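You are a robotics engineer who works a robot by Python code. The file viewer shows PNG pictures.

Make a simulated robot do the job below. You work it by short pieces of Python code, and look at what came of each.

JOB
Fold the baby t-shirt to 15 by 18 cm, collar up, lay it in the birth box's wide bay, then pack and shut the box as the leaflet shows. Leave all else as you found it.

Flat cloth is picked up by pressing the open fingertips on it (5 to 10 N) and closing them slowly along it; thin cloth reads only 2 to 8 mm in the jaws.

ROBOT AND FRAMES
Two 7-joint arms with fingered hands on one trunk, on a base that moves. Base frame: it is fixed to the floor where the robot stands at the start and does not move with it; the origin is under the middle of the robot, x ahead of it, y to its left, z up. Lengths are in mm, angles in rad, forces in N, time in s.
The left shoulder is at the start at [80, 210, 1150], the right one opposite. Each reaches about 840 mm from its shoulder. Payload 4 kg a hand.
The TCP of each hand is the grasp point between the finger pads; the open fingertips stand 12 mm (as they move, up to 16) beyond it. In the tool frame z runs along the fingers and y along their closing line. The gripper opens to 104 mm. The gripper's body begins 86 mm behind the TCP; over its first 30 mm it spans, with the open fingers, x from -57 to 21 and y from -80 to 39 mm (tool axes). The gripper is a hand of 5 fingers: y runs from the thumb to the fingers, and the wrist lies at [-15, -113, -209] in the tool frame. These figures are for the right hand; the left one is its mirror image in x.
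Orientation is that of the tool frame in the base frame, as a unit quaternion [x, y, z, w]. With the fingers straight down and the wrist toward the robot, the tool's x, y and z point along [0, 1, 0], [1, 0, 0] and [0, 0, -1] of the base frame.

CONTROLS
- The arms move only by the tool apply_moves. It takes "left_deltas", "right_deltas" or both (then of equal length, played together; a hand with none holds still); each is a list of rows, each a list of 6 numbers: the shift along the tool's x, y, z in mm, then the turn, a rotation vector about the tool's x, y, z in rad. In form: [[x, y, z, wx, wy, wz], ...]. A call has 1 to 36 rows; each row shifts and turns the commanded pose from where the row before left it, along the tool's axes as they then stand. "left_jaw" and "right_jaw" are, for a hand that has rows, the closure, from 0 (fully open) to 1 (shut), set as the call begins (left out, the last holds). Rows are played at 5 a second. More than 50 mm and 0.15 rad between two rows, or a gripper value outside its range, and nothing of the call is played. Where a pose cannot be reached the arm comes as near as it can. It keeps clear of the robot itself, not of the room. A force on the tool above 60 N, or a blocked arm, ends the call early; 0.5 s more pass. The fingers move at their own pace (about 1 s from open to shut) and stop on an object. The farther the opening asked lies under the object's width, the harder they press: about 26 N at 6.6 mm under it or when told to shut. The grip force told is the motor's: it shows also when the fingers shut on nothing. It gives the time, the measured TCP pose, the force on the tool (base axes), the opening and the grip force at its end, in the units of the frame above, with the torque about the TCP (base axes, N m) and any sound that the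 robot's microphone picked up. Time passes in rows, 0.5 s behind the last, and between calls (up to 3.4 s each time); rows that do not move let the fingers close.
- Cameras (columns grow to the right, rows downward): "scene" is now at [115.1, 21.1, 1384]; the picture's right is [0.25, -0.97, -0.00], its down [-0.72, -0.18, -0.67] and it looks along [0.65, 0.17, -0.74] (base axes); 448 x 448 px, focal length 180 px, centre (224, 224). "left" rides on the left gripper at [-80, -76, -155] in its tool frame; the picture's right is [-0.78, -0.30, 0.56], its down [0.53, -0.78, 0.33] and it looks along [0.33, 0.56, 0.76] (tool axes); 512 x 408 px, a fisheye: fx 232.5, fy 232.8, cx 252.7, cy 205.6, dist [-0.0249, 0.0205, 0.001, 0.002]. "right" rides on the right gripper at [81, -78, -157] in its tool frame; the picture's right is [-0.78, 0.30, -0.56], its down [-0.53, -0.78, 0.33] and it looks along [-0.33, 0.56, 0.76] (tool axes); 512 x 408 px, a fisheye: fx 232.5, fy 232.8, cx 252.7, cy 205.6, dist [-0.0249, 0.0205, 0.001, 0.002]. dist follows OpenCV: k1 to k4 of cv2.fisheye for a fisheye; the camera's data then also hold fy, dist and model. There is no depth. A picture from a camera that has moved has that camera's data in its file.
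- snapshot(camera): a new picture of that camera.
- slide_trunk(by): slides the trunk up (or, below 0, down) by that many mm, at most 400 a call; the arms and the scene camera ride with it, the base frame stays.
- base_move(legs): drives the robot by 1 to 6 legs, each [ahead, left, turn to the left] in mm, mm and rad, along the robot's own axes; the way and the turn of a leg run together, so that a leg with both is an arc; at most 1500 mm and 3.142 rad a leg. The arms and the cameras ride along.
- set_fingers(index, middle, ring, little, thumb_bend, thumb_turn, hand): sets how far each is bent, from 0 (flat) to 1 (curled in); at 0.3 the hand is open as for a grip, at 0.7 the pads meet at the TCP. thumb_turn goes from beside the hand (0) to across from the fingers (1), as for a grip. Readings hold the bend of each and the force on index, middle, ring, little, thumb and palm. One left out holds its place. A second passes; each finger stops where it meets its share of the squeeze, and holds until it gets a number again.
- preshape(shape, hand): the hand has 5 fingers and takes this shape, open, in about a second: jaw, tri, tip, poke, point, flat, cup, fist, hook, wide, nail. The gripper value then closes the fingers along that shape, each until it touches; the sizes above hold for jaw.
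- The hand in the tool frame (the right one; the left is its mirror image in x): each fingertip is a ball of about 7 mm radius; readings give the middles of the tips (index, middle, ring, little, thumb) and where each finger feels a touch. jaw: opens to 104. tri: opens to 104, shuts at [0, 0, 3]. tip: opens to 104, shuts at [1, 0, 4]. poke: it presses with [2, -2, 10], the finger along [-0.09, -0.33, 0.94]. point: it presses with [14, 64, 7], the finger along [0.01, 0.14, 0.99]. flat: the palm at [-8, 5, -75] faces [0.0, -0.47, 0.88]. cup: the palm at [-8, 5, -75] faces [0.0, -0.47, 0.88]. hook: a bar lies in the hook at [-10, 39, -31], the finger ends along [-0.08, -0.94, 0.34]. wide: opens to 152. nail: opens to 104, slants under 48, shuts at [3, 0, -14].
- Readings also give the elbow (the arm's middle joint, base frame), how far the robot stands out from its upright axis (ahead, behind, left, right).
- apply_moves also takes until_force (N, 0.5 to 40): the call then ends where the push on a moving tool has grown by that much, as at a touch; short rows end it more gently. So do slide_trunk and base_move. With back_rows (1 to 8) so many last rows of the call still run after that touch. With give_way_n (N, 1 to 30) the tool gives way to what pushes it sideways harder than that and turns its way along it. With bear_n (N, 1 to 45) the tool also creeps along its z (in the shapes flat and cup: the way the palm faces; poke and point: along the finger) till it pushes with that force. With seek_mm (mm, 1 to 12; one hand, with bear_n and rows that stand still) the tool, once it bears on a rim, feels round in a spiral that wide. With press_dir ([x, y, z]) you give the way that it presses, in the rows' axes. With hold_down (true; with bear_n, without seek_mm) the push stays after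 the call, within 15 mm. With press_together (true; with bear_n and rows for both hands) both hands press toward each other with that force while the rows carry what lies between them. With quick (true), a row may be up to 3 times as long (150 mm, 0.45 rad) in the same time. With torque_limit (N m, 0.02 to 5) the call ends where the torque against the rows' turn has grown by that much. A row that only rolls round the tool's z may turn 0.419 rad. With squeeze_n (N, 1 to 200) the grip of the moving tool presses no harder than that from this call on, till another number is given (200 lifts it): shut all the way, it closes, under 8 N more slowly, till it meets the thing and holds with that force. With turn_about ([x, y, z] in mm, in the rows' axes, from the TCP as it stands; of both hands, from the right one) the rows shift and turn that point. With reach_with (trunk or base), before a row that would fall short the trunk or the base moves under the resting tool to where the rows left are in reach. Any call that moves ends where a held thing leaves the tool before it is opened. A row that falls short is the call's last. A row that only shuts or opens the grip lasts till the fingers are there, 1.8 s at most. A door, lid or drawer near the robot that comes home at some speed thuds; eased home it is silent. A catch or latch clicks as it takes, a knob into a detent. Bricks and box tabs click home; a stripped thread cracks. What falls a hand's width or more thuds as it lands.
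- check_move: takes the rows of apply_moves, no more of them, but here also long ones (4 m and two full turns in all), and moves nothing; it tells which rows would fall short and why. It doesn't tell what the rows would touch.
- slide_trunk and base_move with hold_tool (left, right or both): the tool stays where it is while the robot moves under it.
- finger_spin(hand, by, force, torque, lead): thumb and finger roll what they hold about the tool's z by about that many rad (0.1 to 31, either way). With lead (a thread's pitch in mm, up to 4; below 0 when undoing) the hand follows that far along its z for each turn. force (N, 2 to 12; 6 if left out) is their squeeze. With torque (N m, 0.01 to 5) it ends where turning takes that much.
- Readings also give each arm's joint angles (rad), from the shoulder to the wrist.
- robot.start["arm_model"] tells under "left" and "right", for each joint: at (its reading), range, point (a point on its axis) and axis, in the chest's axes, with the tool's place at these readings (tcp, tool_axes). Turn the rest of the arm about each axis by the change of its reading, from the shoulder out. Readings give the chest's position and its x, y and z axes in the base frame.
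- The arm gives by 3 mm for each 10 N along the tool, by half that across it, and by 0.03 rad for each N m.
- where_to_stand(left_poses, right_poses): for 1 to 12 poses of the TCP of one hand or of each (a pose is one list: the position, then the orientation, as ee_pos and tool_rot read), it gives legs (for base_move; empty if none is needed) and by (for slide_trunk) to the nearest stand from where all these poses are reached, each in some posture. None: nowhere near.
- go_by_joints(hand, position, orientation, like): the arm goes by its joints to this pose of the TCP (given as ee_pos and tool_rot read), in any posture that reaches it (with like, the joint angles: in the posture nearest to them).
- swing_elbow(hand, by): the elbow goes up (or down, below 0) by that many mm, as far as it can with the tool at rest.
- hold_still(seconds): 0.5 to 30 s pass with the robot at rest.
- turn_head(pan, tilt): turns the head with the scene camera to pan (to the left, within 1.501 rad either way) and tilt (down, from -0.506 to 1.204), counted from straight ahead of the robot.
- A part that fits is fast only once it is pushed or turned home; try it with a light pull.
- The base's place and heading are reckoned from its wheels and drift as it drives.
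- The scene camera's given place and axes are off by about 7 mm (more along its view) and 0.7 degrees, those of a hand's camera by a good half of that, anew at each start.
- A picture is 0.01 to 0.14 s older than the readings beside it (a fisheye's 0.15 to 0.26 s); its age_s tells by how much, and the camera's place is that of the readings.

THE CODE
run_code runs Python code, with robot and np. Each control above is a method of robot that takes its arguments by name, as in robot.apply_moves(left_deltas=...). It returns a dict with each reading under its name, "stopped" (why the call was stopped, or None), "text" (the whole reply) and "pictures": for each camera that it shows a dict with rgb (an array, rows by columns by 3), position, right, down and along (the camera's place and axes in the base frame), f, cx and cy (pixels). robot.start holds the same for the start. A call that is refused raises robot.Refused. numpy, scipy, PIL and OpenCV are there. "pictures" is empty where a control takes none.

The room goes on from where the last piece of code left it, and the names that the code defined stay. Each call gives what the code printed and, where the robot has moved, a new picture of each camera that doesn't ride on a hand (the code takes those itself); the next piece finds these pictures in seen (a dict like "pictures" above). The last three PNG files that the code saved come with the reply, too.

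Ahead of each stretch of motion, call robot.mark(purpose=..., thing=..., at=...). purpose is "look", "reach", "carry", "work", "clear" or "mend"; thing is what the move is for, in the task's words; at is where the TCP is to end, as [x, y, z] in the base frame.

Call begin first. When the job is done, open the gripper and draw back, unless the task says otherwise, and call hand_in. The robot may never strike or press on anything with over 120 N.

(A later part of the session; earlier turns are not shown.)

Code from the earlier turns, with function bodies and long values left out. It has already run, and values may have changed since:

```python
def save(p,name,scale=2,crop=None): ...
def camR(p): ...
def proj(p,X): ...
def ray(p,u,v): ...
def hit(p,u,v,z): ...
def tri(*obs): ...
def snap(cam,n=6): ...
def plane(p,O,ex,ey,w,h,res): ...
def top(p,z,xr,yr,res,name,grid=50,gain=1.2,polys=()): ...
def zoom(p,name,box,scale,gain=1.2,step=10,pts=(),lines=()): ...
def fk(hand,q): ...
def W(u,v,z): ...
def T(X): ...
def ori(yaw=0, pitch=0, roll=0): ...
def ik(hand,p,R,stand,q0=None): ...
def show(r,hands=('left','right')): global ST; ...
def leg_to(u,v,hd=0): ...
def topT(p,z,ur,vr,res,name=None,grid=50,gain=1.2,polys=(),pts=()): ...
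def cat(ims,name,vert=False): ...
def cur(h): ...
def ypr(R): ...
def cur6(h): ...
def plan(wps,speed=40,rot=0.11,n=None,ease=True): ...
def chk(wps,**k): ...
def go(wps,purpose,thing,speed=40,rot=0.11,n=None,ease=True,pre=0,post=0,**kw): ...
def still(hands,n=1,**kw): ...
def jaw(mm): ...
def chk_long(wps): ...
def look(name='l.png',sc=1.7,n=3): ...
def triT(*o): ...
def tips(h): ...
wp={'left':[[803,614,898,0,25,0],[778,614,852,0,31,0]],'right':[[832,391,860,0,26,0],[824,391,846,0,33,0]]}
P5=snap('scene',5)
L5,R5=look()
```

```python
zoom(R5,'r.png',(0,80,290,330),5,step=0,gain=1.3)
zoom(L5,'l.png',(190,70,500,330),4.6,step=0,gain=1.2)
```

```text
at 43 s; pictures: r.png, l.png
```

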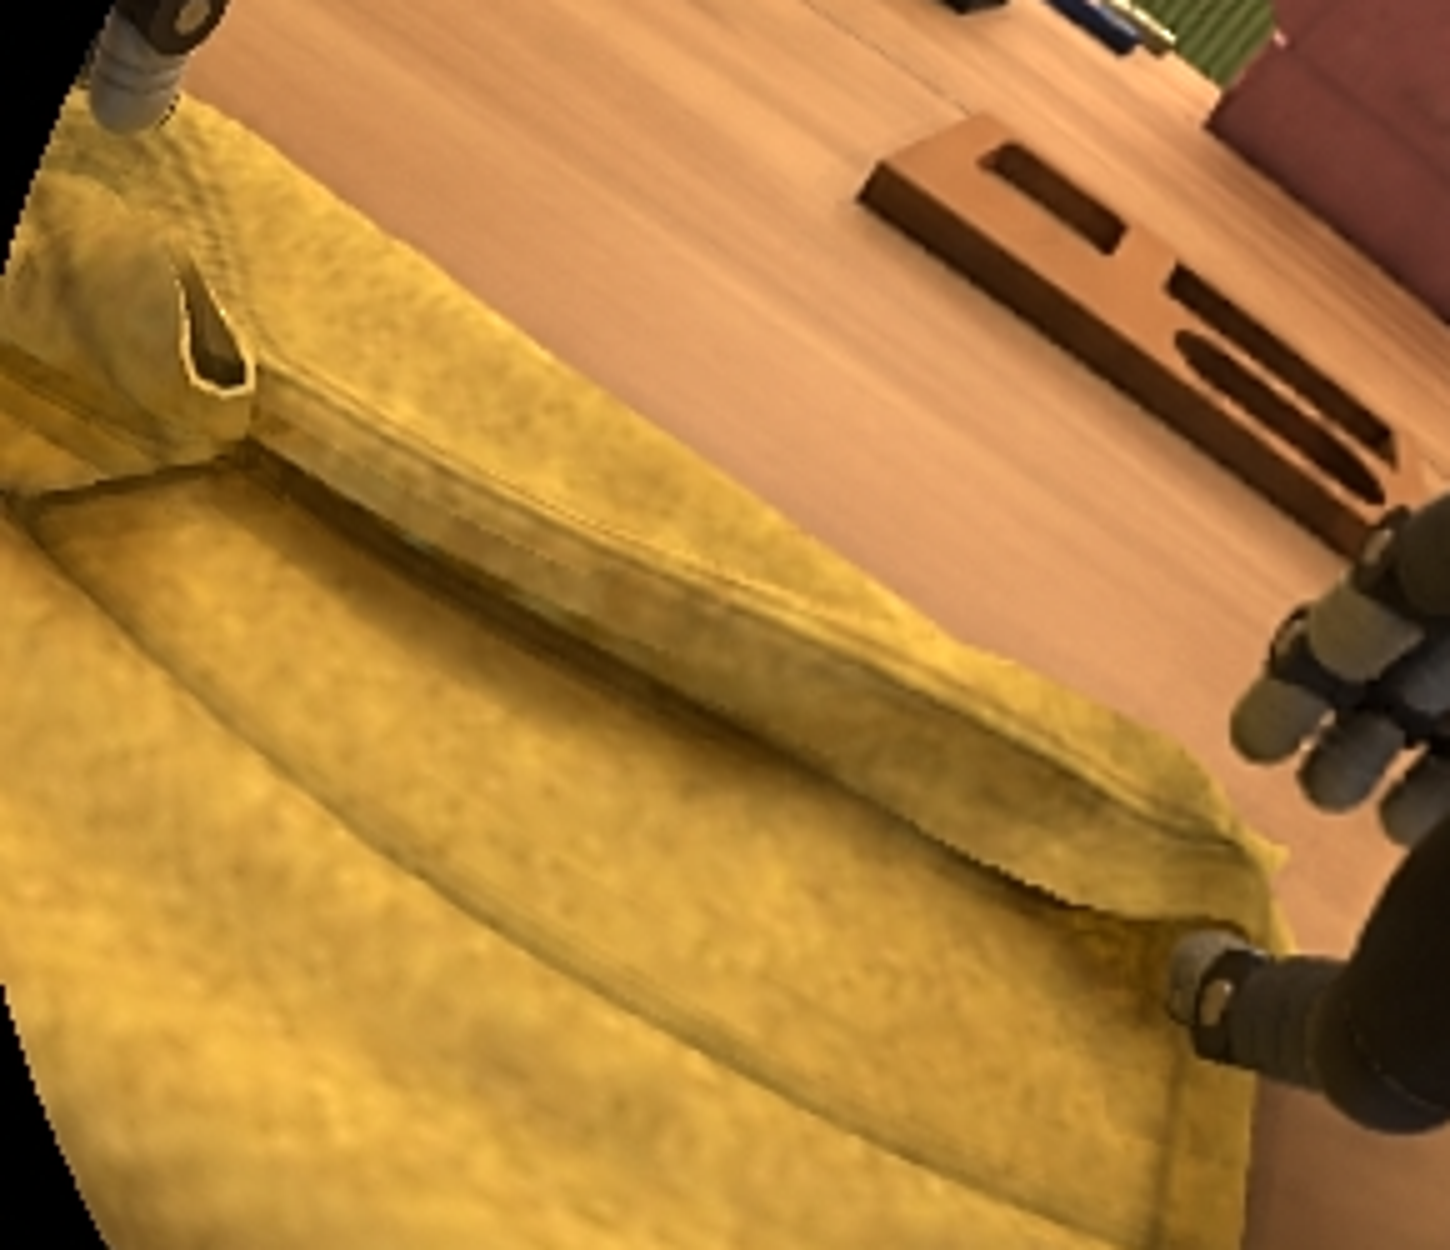

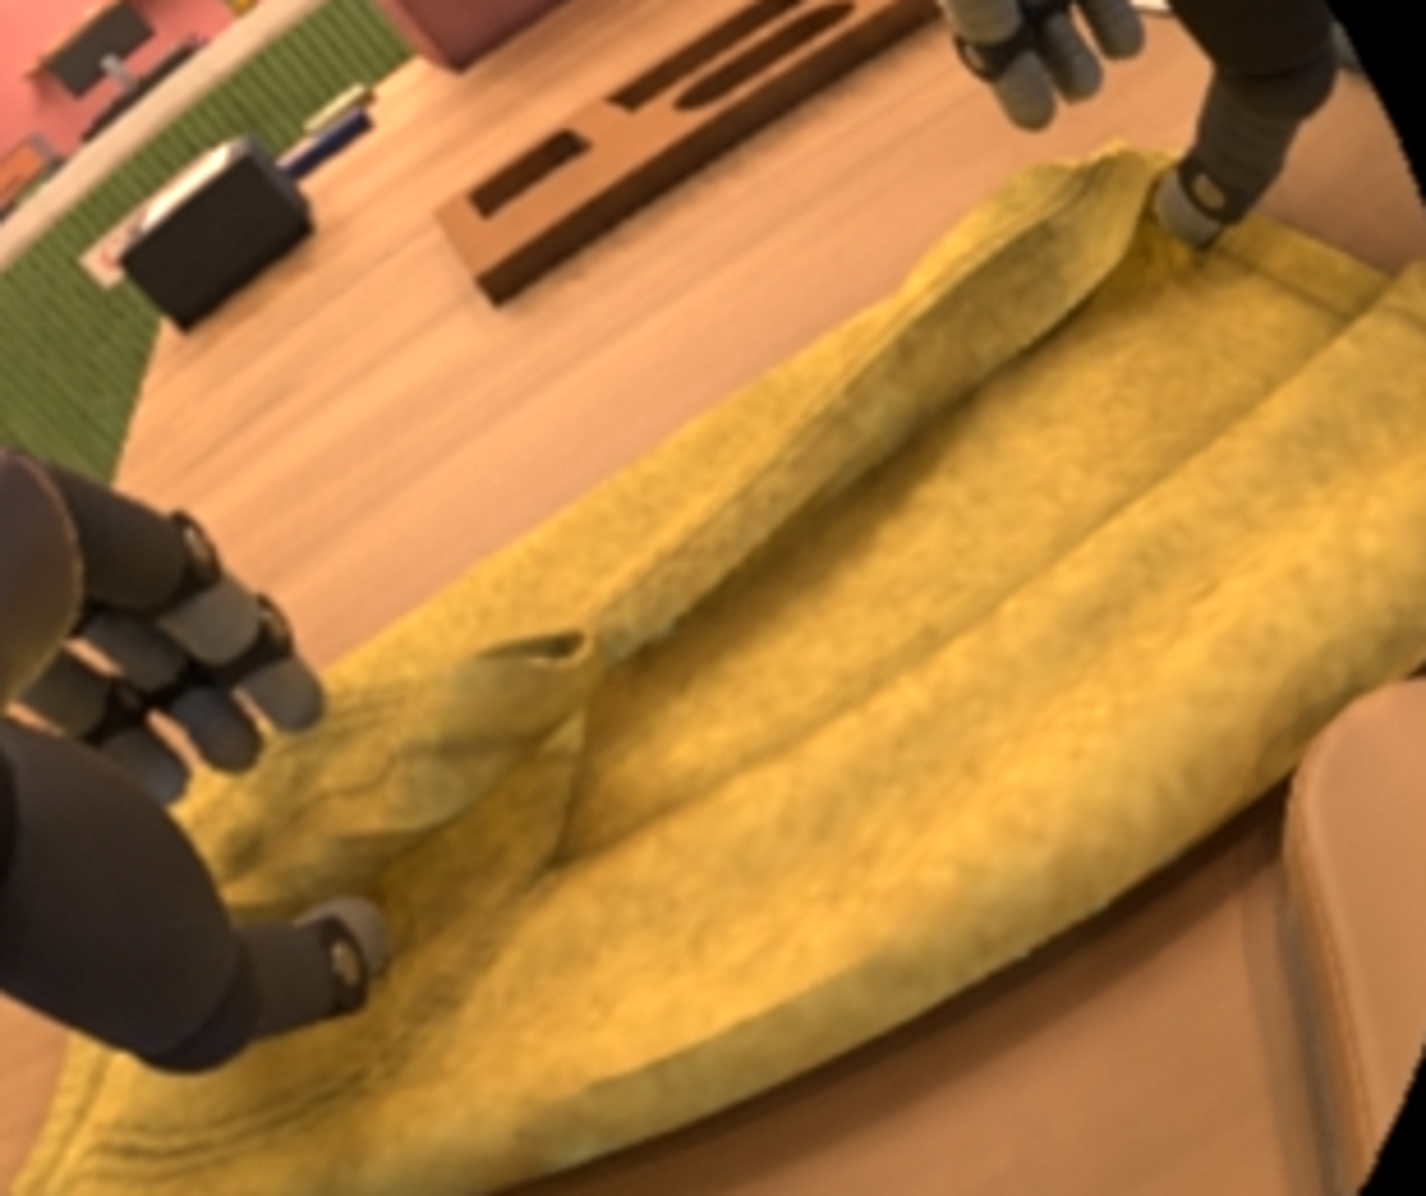

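```python
wp={'left':[[786,603,856,-6,8,0],[783,598,848,-10,0,0],[755,598,845,-10,-3,0],[728,598,845,-10,-3,0]],
    'right':[[829,396,851,6,8,0],[828,400,843,10,0,0],[808,400,841,10,-3,0],[788,400,841,10,-3,0]]}
chk(wp,speed=14)
r=go(wp,'work','baby t-shirt',speed=14)
L5,R5=look()
```

```text
10 rows: every row is in reach
left fingertips at the last pose, as now bent (base frame): [[637.0, 710.0, 839.0], [637.0, 727.0, 839.0], [637.0, 744.0, 843.0], [641.0, 759.0, 855.0], [588.0, 716.0, 843.0]]
right fingertips at the last pose, as now bent (base frame): [[726.0, 544.0, 833.0], [733.0, 528.0, 833.0], [739.0, 513.0, 836.0], [746.0, 499.0, 849.0], [686.0, 523.0, 837.0]]
t 45.4 stopped: None base [219.5, 517.3, 0.189] chest z 1200.1
  left uvz [729.7 598.9 845.9] F [-0.6, 0.1, 0.0] gap 35.3 grip 0.0 ff [0.0, 0.0, 0.1, 0.0, 0.1, 0.0] elb [383. 694. 900.]
  right uvz [790.6 398.6 840.1] F [0.2, 0.1, -0.4] gap 29.6 grip 0.1 ff [0.0, 0.0, 0.0, 0.0, 0.0, 0.0] elb [495. 173. 932.]
  # left joints allow a turn about the tool's z of: [3.84, -1.047]
  # right joints allow a turn about the tool's z of: [1.047, -3.491]
    left ypr [-10.2  -2.9  -0.2] q [ 0.24  0.07 -0.49  2.01  0.   -1.48  0.06]
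    right ypr [ 9.6 -3.  -0.1] q [ 0.6   0.5  -1.19  1.77  0.18 -1.42  0.54]
at 45 s; pictures: scene, l.png
```

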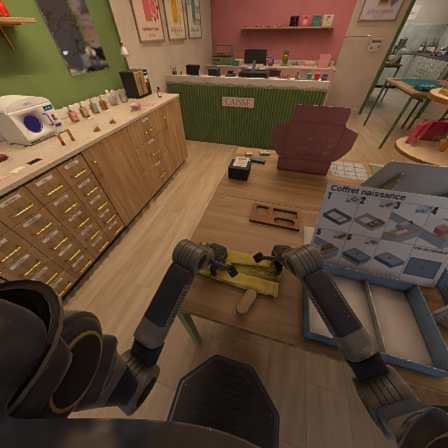

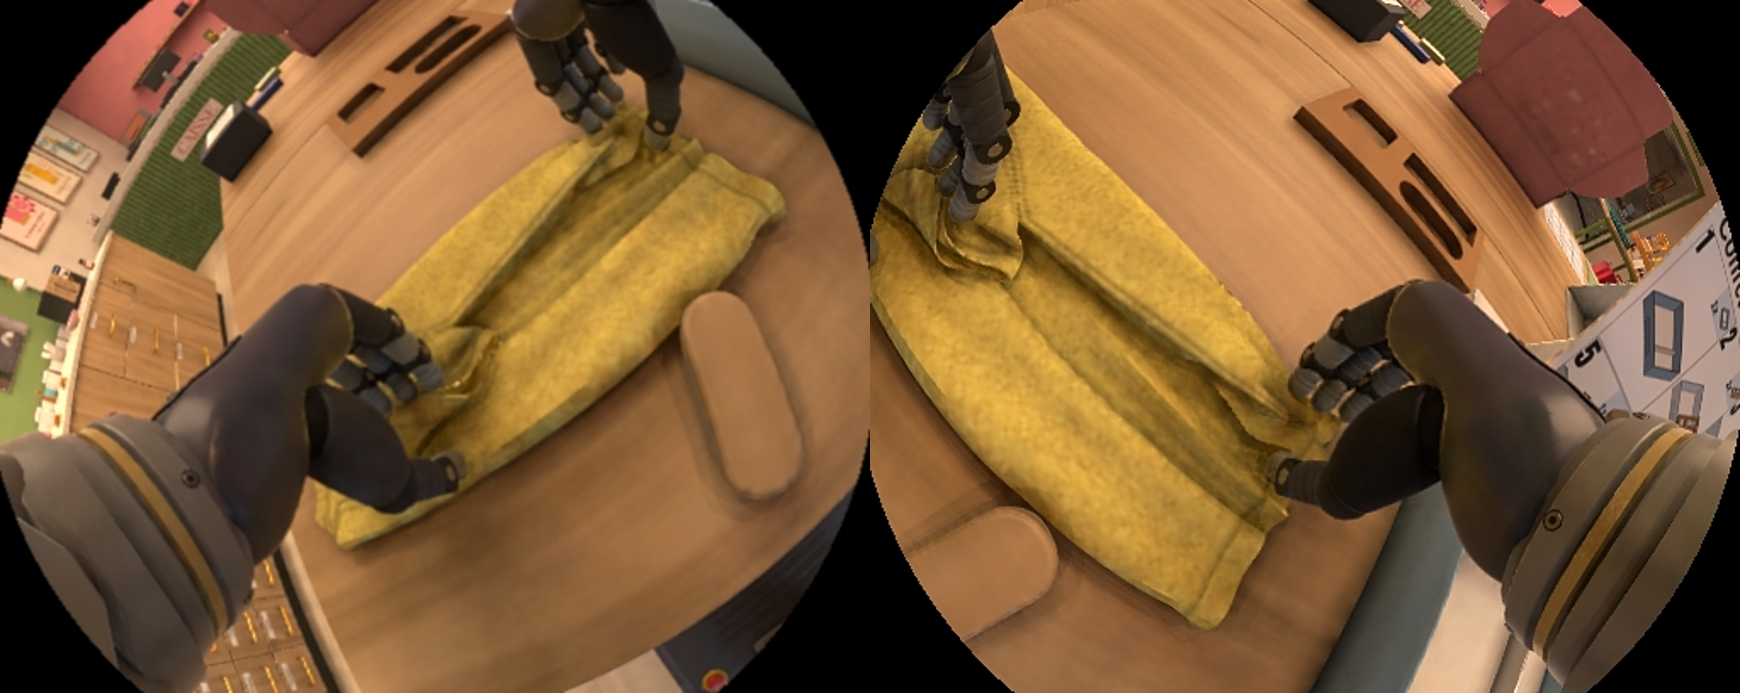

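```python
P5=snap('scene',5)
cat([topT(p,828,(620,920),(330,780),0.75,gain=g) for p,g in((P5,1.4),(L5,1),(R5,1.1))],'a.png')
zoom(R5,'r.png',(0,80,300,400),4.2,step=0,gain=1.3)
zoom(L5,'l.png',(170,40,490,340),4.2,step=0,gain=1.2)
```

```text
at 45 s; pictures: a.png, r.png, l.png
```

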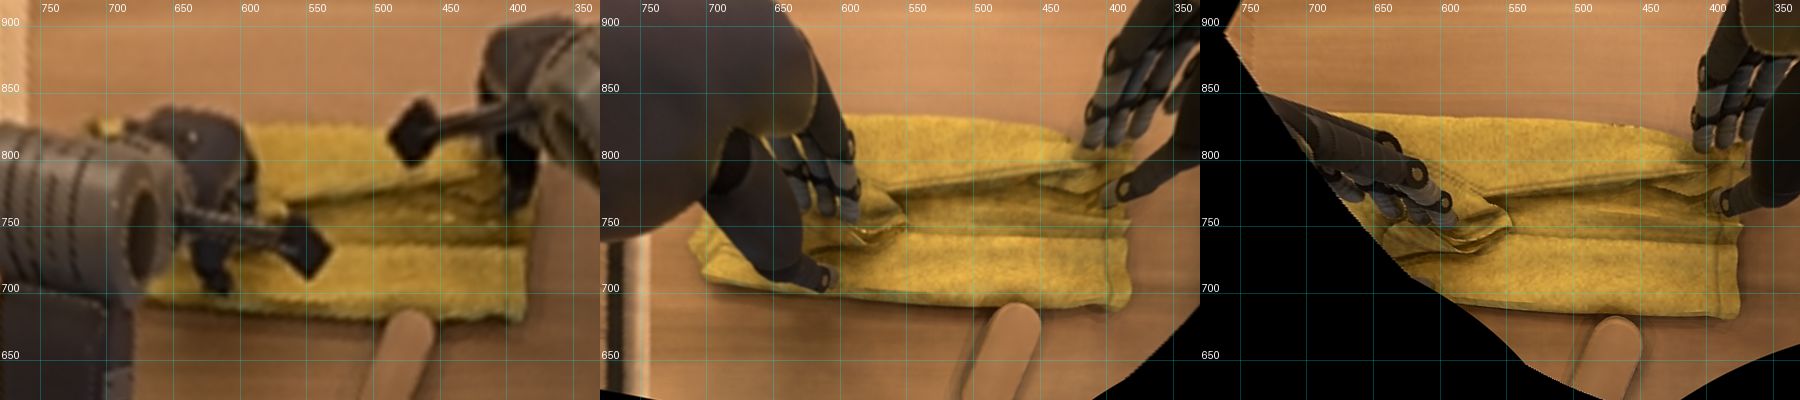

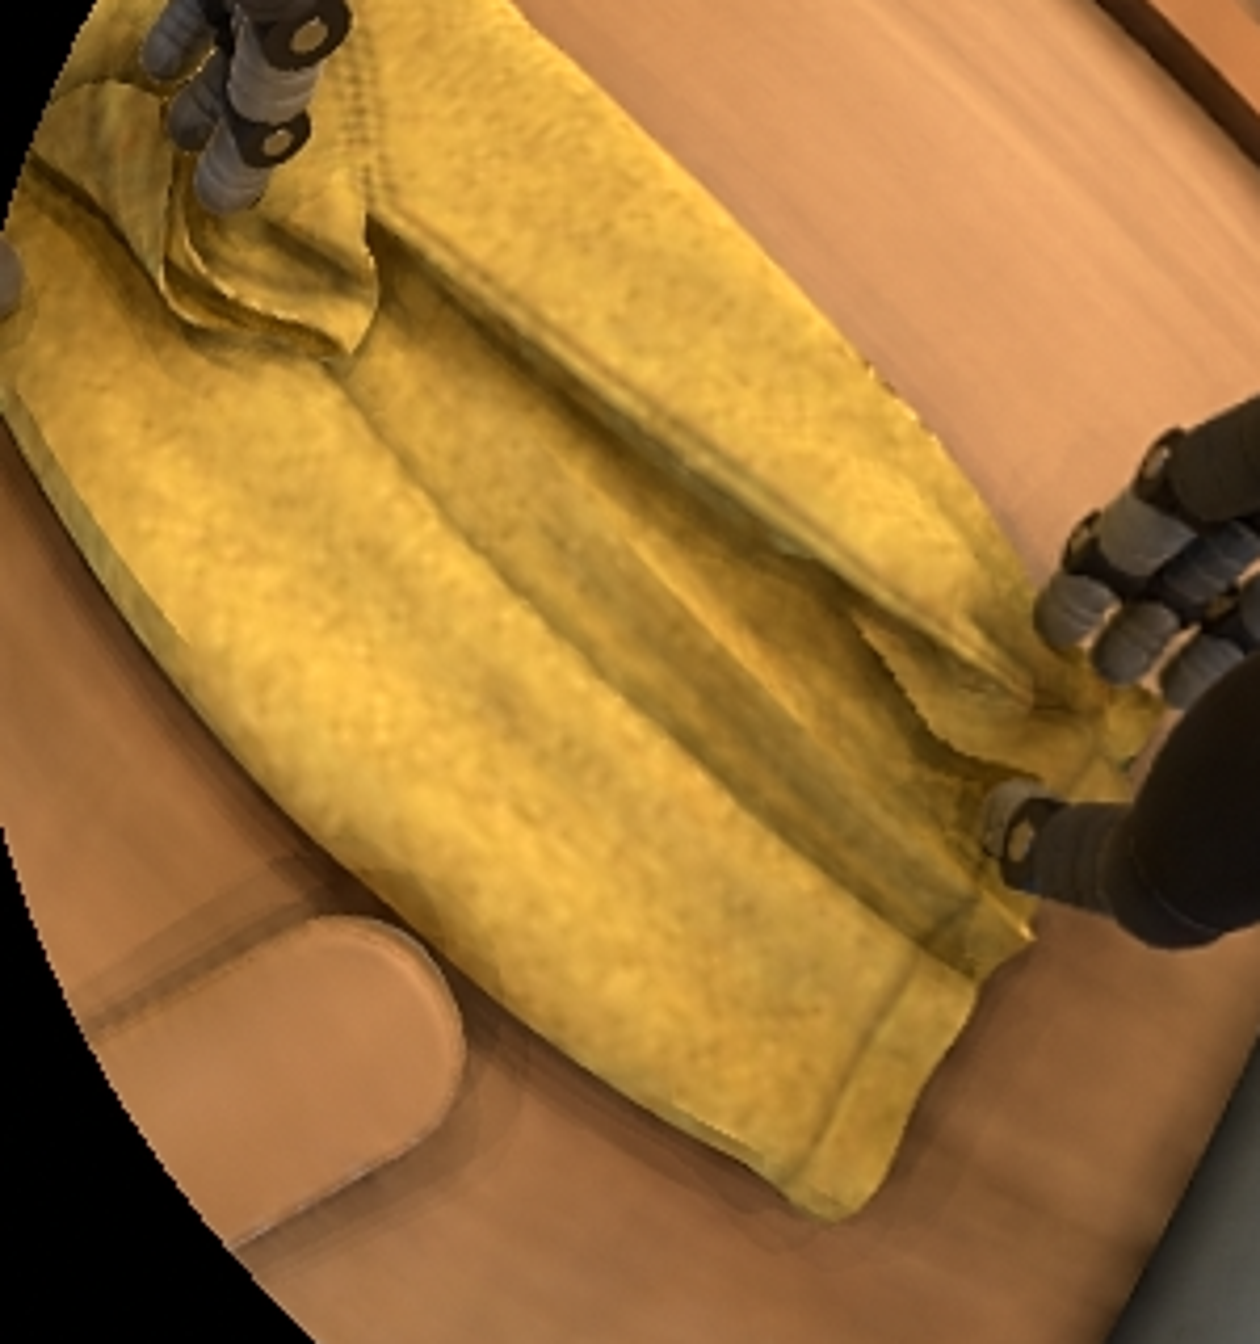

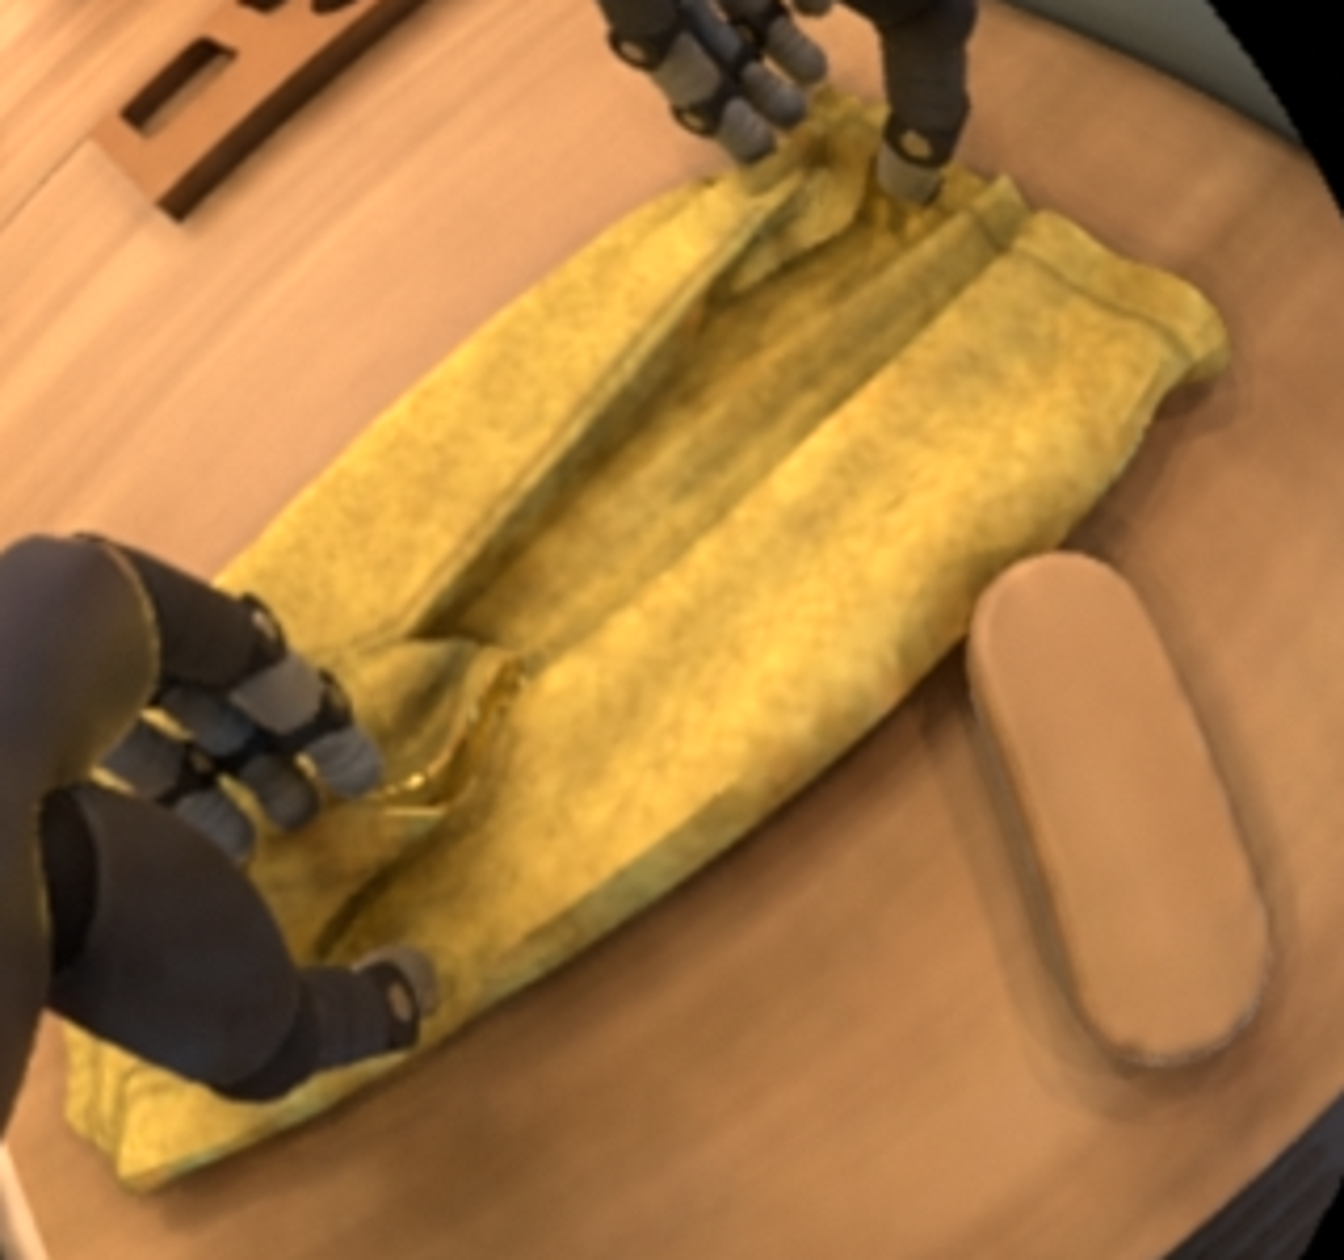

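```python
wp={'left':[[730,600,875,-12,0,0],[770,650,945,-40,0,0]],'right':[[790,399,858,8,0,0],[758,400,866,0,0,0]]}
chk(wp,speed=25)
r=go(wp,'mend','baby t-shirt',speed=25)
L5,R5=look()
P5=snap('scene',5)
cat([topT(p,828,(620,920),(330,780),0.75,gain=g) for p,g in((P5,1.4),(L5,1),(R5,1.1))],'a.png')
```

```text
8 rows: every row is in reach
left fingertips at the last pose, as now bent (base frame): [[662.0, 756.0, 939.0], [670.0, 771.0, 939.0], [679.0, 785.0, 944.0], [689.0, 797.0, 956.0], [622.0, 786.0, 941.0]]
right fingertips at the last pose, as now bent (base frame): [[696.0, 536.0, 860.0], [699.0, 519.0, 860.0], [703.0, 504.0, 864.0], [708.0, 488.0, 877.0], [653.0, 522.0, 862.0]]
t 47.9 stopped: None base [219.5, 517.3, 0.189] chest z 1199.7
  left uvz [768.  649.8 944. ] F [-0.2, 0.0, 0.0] gap 35.3 grip 0.0 ff [0.0, 0.0, 0.0, 0.0, 0.0, 0.0] elb [490. 750. 930.]
  right uvz [758.4 401.2 865.5] F [0.3, 0.5, -0.2] gap 29.6 grip 0.0 ff [0.0, 0.1, 0.0, 0.0, 0.0, 0.0] elb [476. 185. 923.]
  # left joints allow a turn about the tool's z of: [3.142, -4.189]
  # right joints allow a turn about the tool's z of: [0.698, -4.014]
    left ypr [-39.9  -0.2   0.1] q [ 0.44  0.5  -0.37  1.92  0.63 -1.81 -0.45]
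    right ypr [ 0.2 -0.1 -0.1] q [ 0.6   0.42 -1.24  1.94 -0.02 -1.57  0.72]
at 48 s; pictures: scene, l.png, a.png
```

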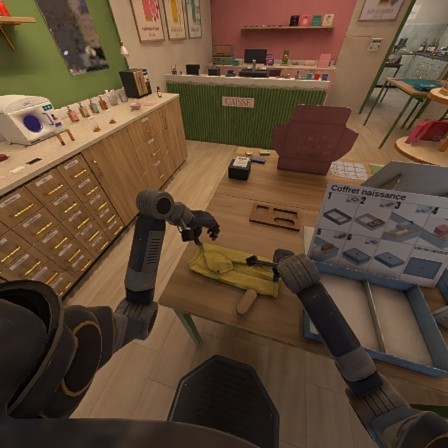

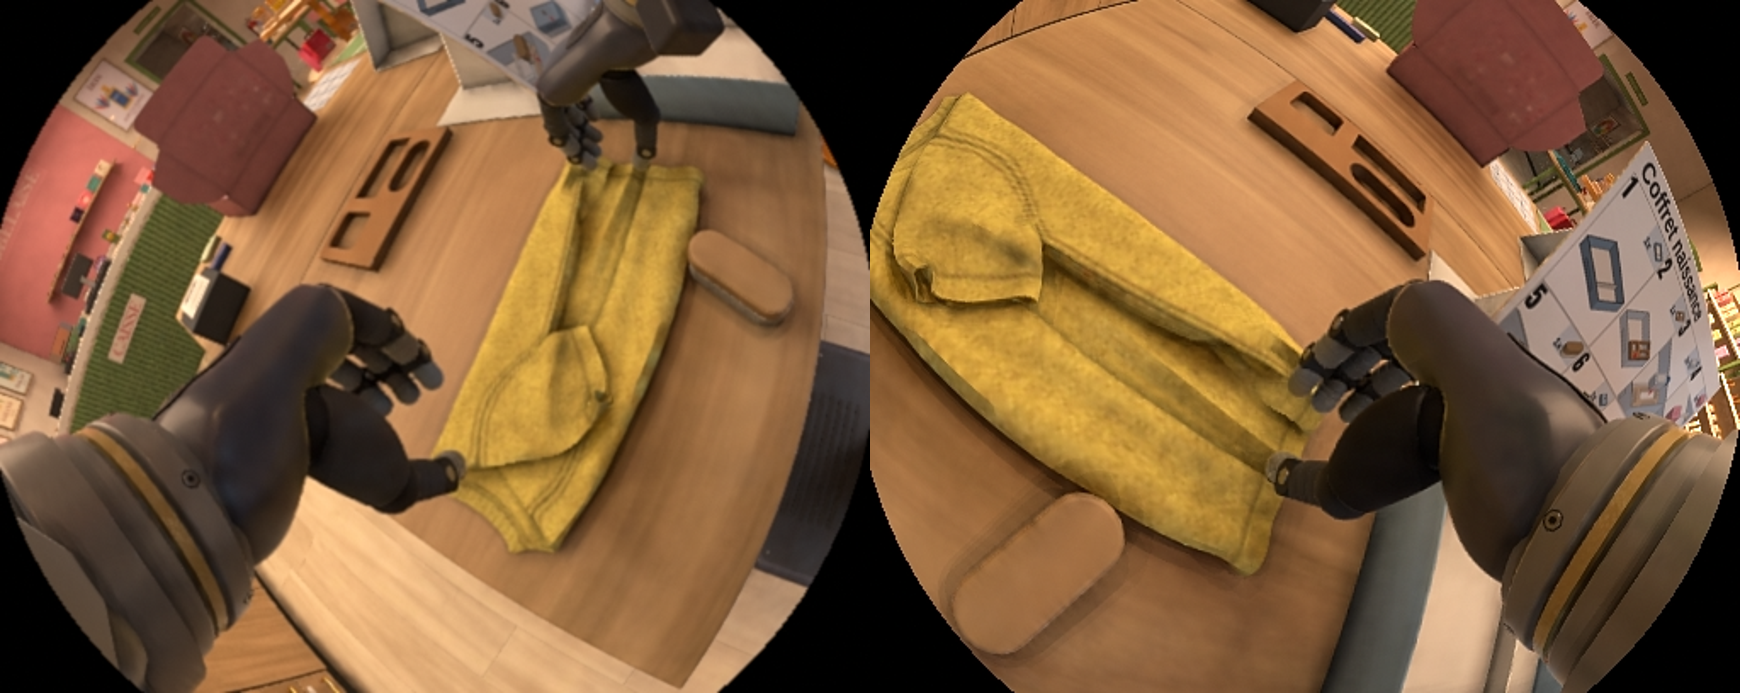

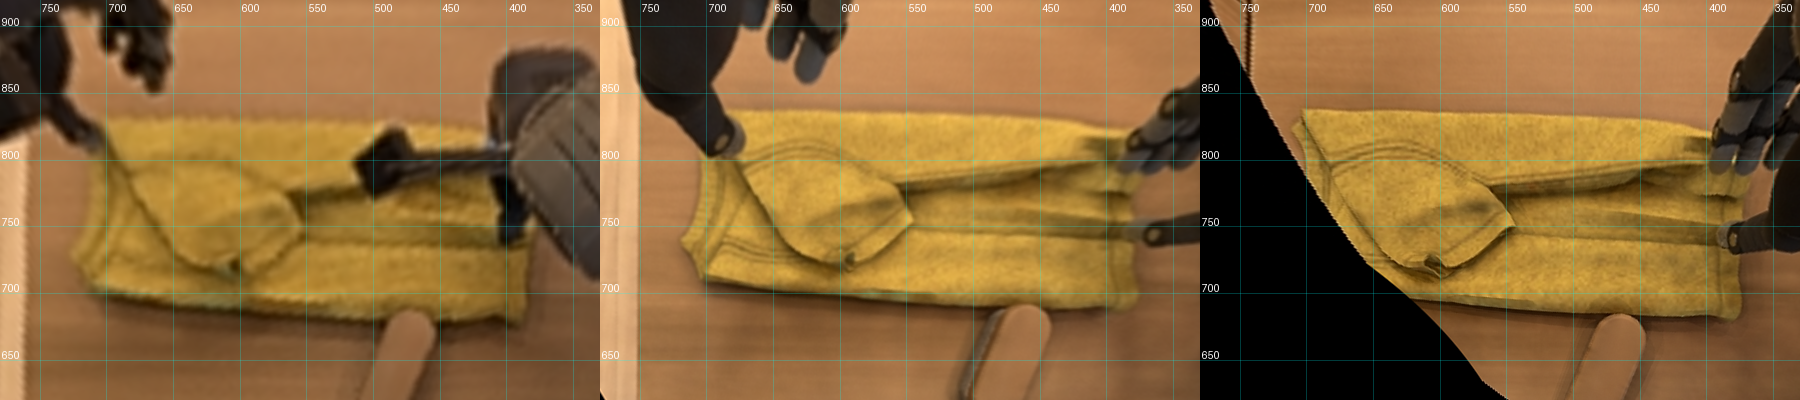

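```python
r=go({'right':[[760,420,841,0,0,0]]},'mend','baby t-shirt',speed=14,pre=1,right_jaw=jaw(62))
r=still(['right'],2,bear_n=2.5)
r=still(['right'],4,bear_n=2.5,right_jaw=jaw(86))
L5,R5=look()
P5=snap('scene',5)
cat([topT(p,828,(620,920),(330,780),0.75,gain=g) for p,g in((P5,1.4),(L5,1),(R5,1.1))],'a.png')
```

```text
t 49.9 stopped: None base [219.5, 517.3, 0.189] chest z 1199.7
  right uvz [758.2 419.2 839.7] F [0.3, 0.2, -0.1] gap 61.2 grip 0.0 ff [0.0, 0.0, 0.1, 0.0, 0.1, 0.0] elb [470. 192. 920.]
  # right joints allow a turn about the tool's z of: [0.873, -4.014]
    right ypr [ 0.2 -0.1 -0.1] q [ 0.56  0.38 -1.26  1.87 -0.08 -1.51  0.77]
t 50.6 stopped: None base [219.5, 517.3, 0.189] chest z 1199.7
  right uvz [758.8 420.2 838.3] F [1.0, 0.6, -0.2] gap 61.2 grip 0.0 ff [0.1, 0.0, 0.1, 0.0, 0.0, 0.0] elb [470. 195. 922.]
  # right joints allow a turn about the tool's z of: [0.873, -4.014]
t 52.2 stopped: None base [219.5, 517.3, 0.189] chest z 1199.7
  right uvz [758.7 419.5 834.1] F [-1.0, -0.3, 2.4] gap 85.5 grip 0.1 ff [0.0, 0.0, 0.1, 0.0, 0.0, 0.1] elb [470. 197. 918.]
  # right joints allow a turn about the tool's z of: [0.873, -4.014]
at 53 s; pictures: scene, l.png, a.png
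```

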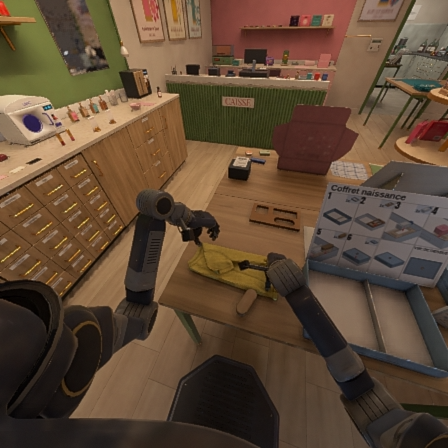

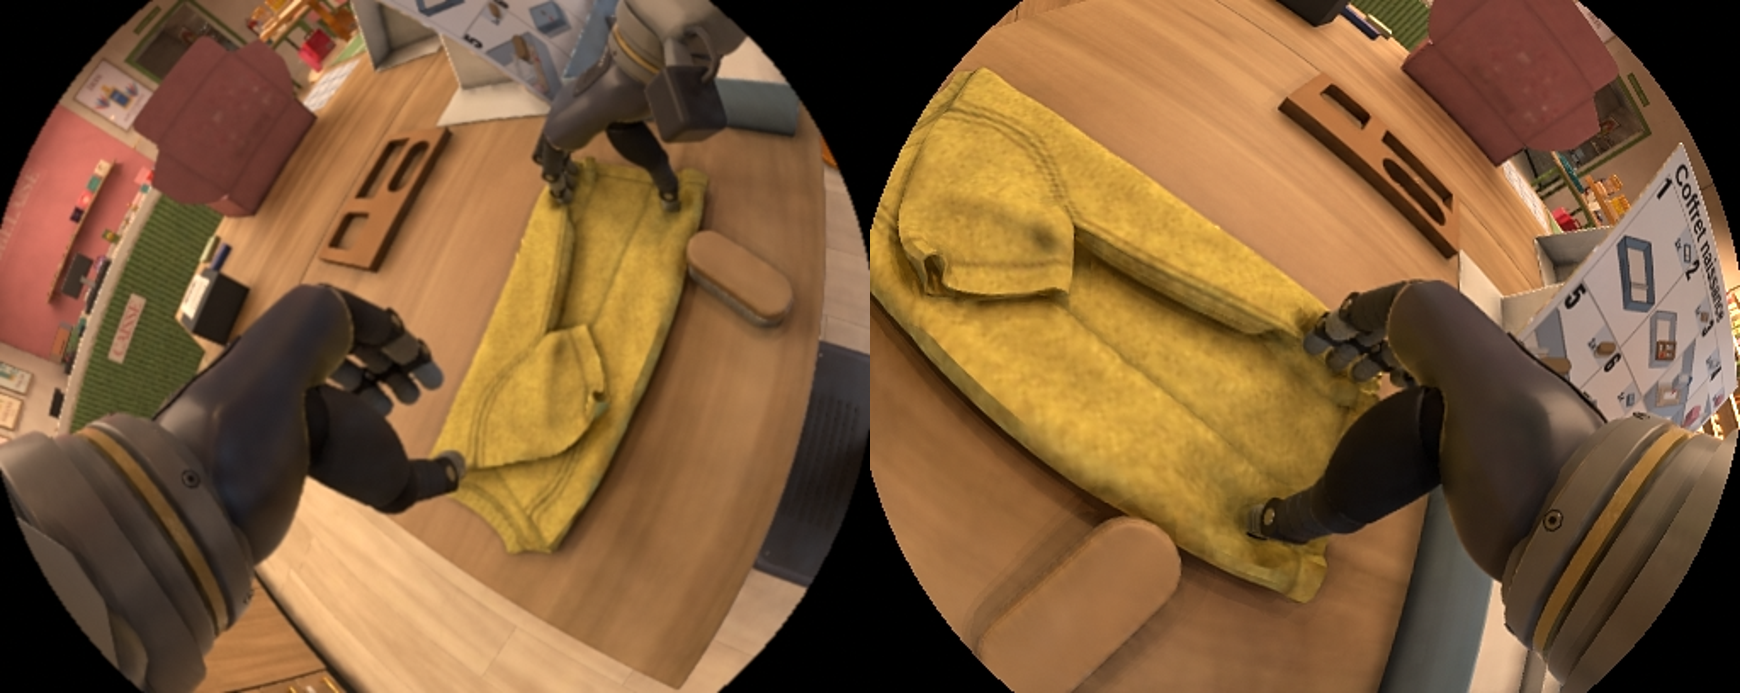

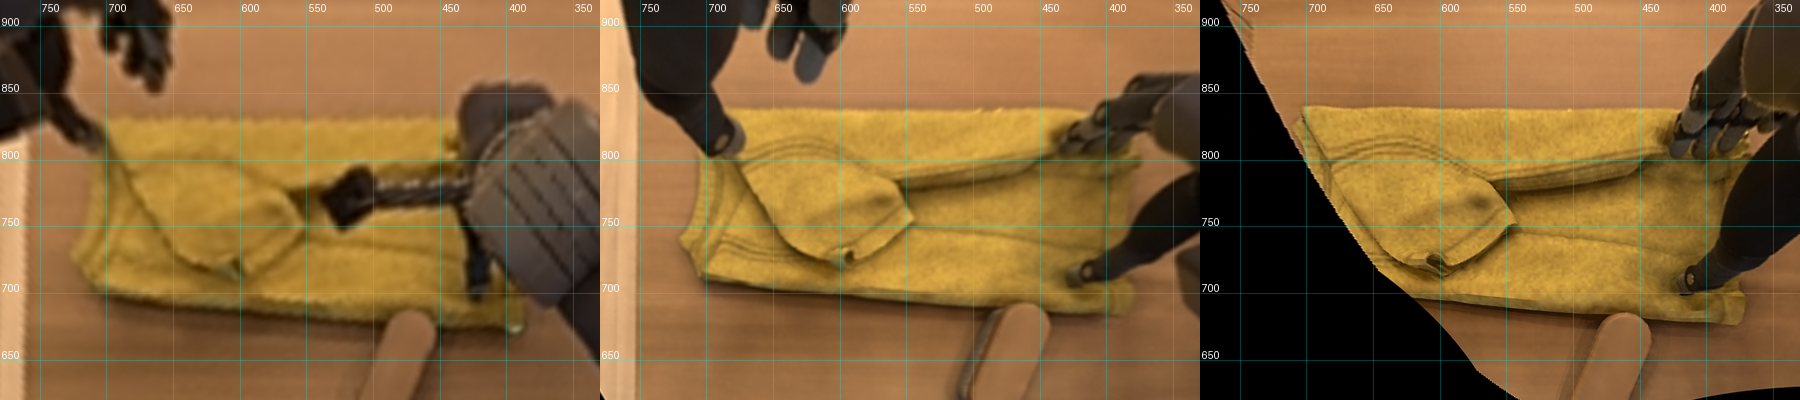

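```python
wp={'left':[[769,654,915,-25,0,0],[768,660,875,-4,0,0],[768,661,840,0,0,0]],'right':[[758,419,875,0,0,0],[735,330,980,0,8,0],[690,170,1030,0,20,0]]}
chk(wp,speed=40)
r=go(wp,'mend','baby t-shirt',speed=40,left_jaw=jaw(62))
r=still(['left'],3,bear_n=2.5)
L5=snap('left',3); P5=snap('scene',5)
cat([topT(p,828,(620,920),(330,780),0.6,gain=g,pts=tips('left')) for p,g in((P5,1.4),(L5,1))],'a.png')
```

```text
12 rows: every row is in reach
left fingertips at the last pose, as now bent (base frame): [[667.0, 782.0, 835.0], [664.0, 799.0, 835.0], [661.0, 816.0, 839.0], [662.0, 831.0, 851.0], [618.0, 780.0, 836.0]]
right fingertips at the last pose, as now bent (base frame): [[695.0, 301.0, 1043.0], [698.0, 285.0, 1043.0], [700.0, 269.0, 1046.0], [697.0, 252.0, 1062.0], [602.0, 279.0, 1010.0]]
t 56.2 stopped: None base [219.5, 517.3, 0.189] chest z 1199.8
  left uvz [769.5 660.7 838.7] F [-0.3, -0.7, -0.4] gap 61.0 grip 0.1 ff [0.0, 0.1, 0.0, 0.1, 0.0, 0.0] elb [393. 701. 899.]
  right uvz [ 690.9  172.2 1030.4] F [0.4, -0.9, -0.5] gap 85.6 grip 0.1 ff [0.1, 0.1, 0.0, 0.1, 0.0, 0.0] elb [392. 173. 916.]
  # left joints allow a turn about the tool's z of: [3.665, -1.396]
  # right joints allow a turn about the tool's z of: [0.175, -3.665]
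    left ypr [-0.2  0.2 -0. ] q [ 0.35  0.11 -0.43  1.92  0.   -1.38  0.07]
    right ypr [-0.3 19.7  0.2] q [ 1.4   0.36 -0.72  2.46  0.72 -1.7  -0.09]
t 57.1 stopped: None base [219.5, 517.3, 0.189] chest z 1198.2
  left uvz [768.2 659.1 837.3] F [-0.1, 0.2, -0.4] gap 61.0 grip 0.2 ff [0.1, 0.1, 0.0, 0.1, 0.0, 0.0] elb [390. 698. 897.]
  # left joints allow a turn about the tool's z of: [3.665, -1.396]
at 57 s; pictures: scene, a.png
```

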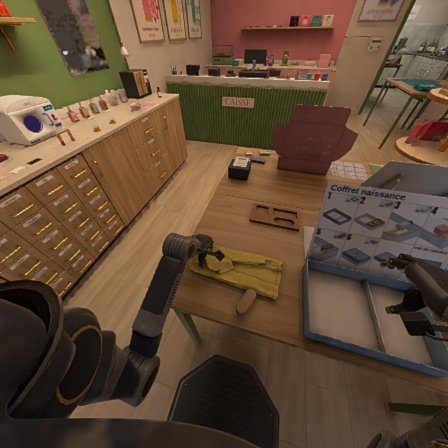

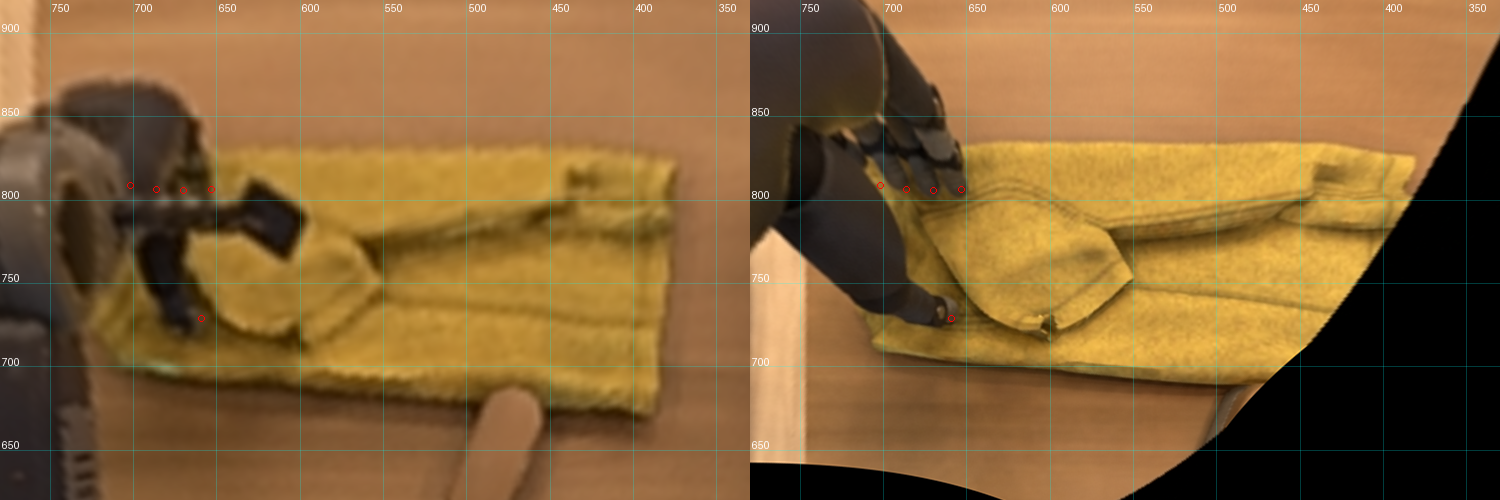

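```python
r=show(robot.apply_moves(left_deltas=[[0,0,2,0,0,0],[0]*6],bear_n=2.5),['left'])
r=still(['left'],4,bear_n=2.5,left_jaw=jaw(98))
L5=snap('left',3); P5=snap('scene',5)
cat([topT(p,828,(620,920),(330,780),0.6,gain=g,pts=tips('left')) for p,g in((P5,1.4),(L5,1))],'a.png')
zoom(L5,'l.png',(100,60,512,408),3,step=0,gain=1.1)
```

```text
t 57.6 stopped: None base [219.5, 517.3, 0.189] chest z 1198.3
  left uvz [768.2 659.4 835.4] F [0.5, -0.5, 4.0] gap 60.5 grip 0.1 ff [0.0, 0.0, 0.0, 0.0, 0.0, 0.1] elb [389. 696. 898.]
  # left joints allow a turn about the tool's z of: [3.665, -1.396]
t 59.4 stopped: None base [219.5, 517.3, 0.189] chest z 1198.2
  left uvz [768.8 659.4 833.9] F [0.8, -0.9, 4.2] gap 95.9 grip 0.0 ff [0.0, 0.0, 0.0, 0.1, 0.0, 0.1] elb [389. 696. 898.]
  # left joints allow a turn about the tool's z of: [3.665, -1.396]
at 59 s; pictures: scene, a.png, l.png
```

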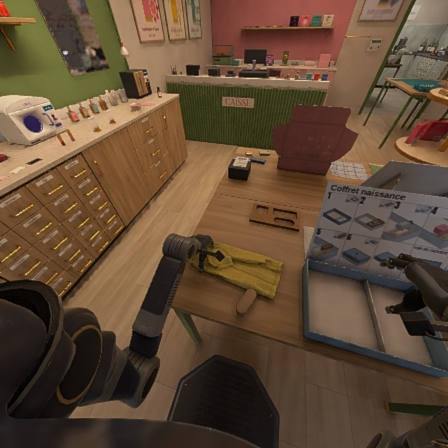

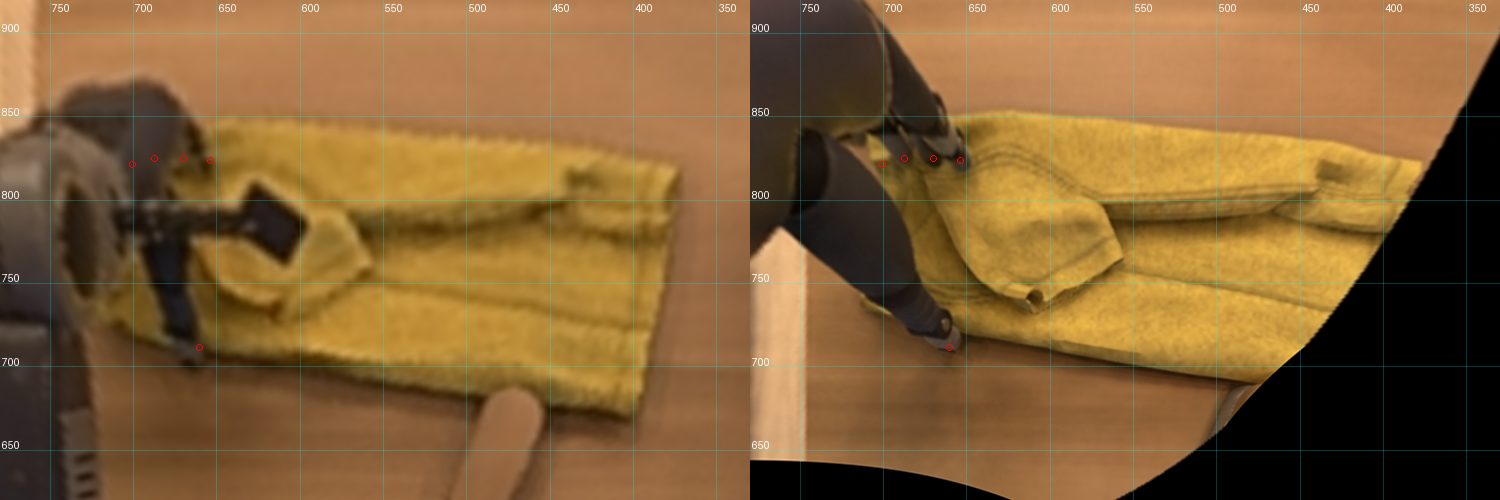

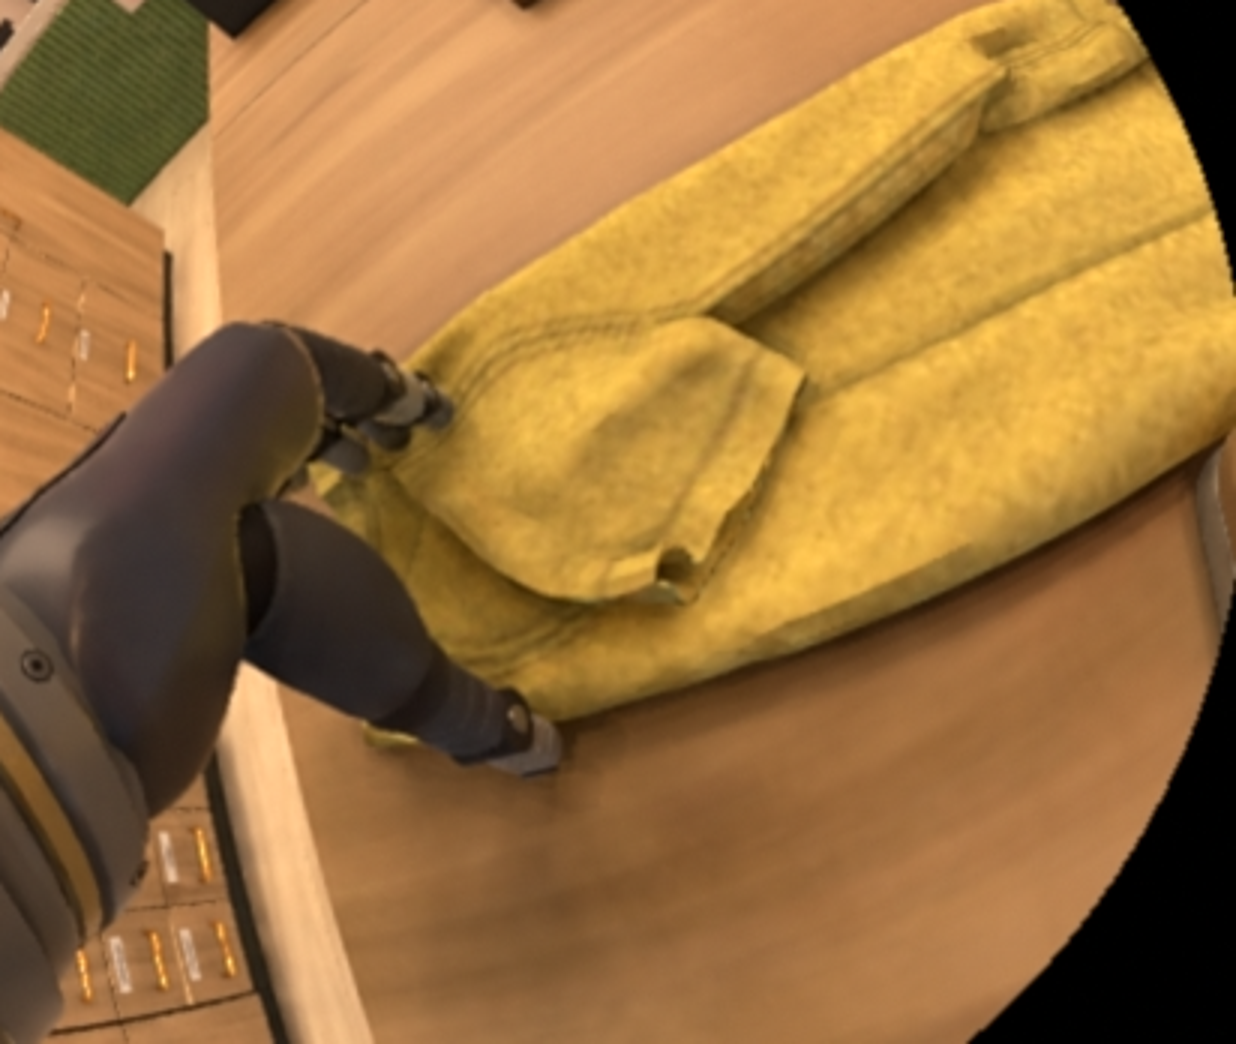

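```python
wp={'left':[[768,658,872,-2,0,0],[760,540,910,-55,0,0],[749,420,885,-93,0,0],[747,403,858,-97,0,0]]}
chk(wp,speed=40,rot=0.13)
chk_long({'left':wp['left']+[[747,403,832,-97,0,0],[765,550,985,-97,20,0],[785,700,850,-97,33,0]]})
r=go({'left':[[768,659,862,0,0,0]]},'reach','baby t-shirt',n=2)
wp={'left':[[760,560,905,-45,0,0],[749,420,885,-93,0,0],[747,403,858,-97,0,0]]}
r=go(wp,'reach','baby t-shirt',speed=40,rot=0.13,left_jaw=jaw(24))
L6=snap('left',3); P6=snap('scene',5)
cat([topT(p,823,(620,920),(330,780),0.6,gain=g,pts=tips('left')) for p,g in((P6,1.4),(L6,1))],'a.png')
zoom(L6,'l.png',(0,0,512,408),2.5,step=0,gain=1.1)
```

```text
17 rows: every row is in reach
left fingertips at the last pose, as now bent (base frame): [[663.0, 473.0, 854.0], [680.0, 473.0, 854.0], [697.0, 473.0, 858.0], [711.0, 478.0, 874.0], [663.0, 585.0, 856.0]]
every row is in reach
left fingertips at the last pose, as now bent (base frame): [[648.0, 778.0, 876.0], [665.0, 779.0, 876.0], [682.0, 782.0, 879.0], [695.0, 795.0, 890.0], [649.0, 873.0, 816.0]]
t 60.2 stopped: None base [219.5, 517.3, 0.189] chest z 1198.1
  left uvz [766.1 660.8 861.1] F [0.5, -0.2, 0.5] gap 96.3 grip 0.1 ff [0.1, 0.1, 0.0, 0.0, 0.0, 0.1] elb [406. 701. 900.]
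  # left joints allow a turn about the tool's z of: [3.665, -1.222]
    left ypr [ 0.2 -0.4 -0.2] q [ 0.34  0.16 -0.42  1.97  0.02 -1.47  0.09]
t 63.7 stopped: None base [219.5, 517.3, 0.189] chest z 1199.8
  left uvz [749.  402.3 856.3] F [-0.1, 0.3, -0.7] gap 23.9 grip 0.0 ff [0.1, 0.1, 0.0, 0.0, 0.0, 0.0] elb [562. 689. 954.]
  # left joints allow a turn about the tool's z of: [2.094, -4.014]
    left ypr [-97.2  -0.5   0.1] q [-0.06  0.68 -0.6   1.33  0.92 -1.53 -0.96]
at 64 s; pictures: scene, a.png, l.png
```

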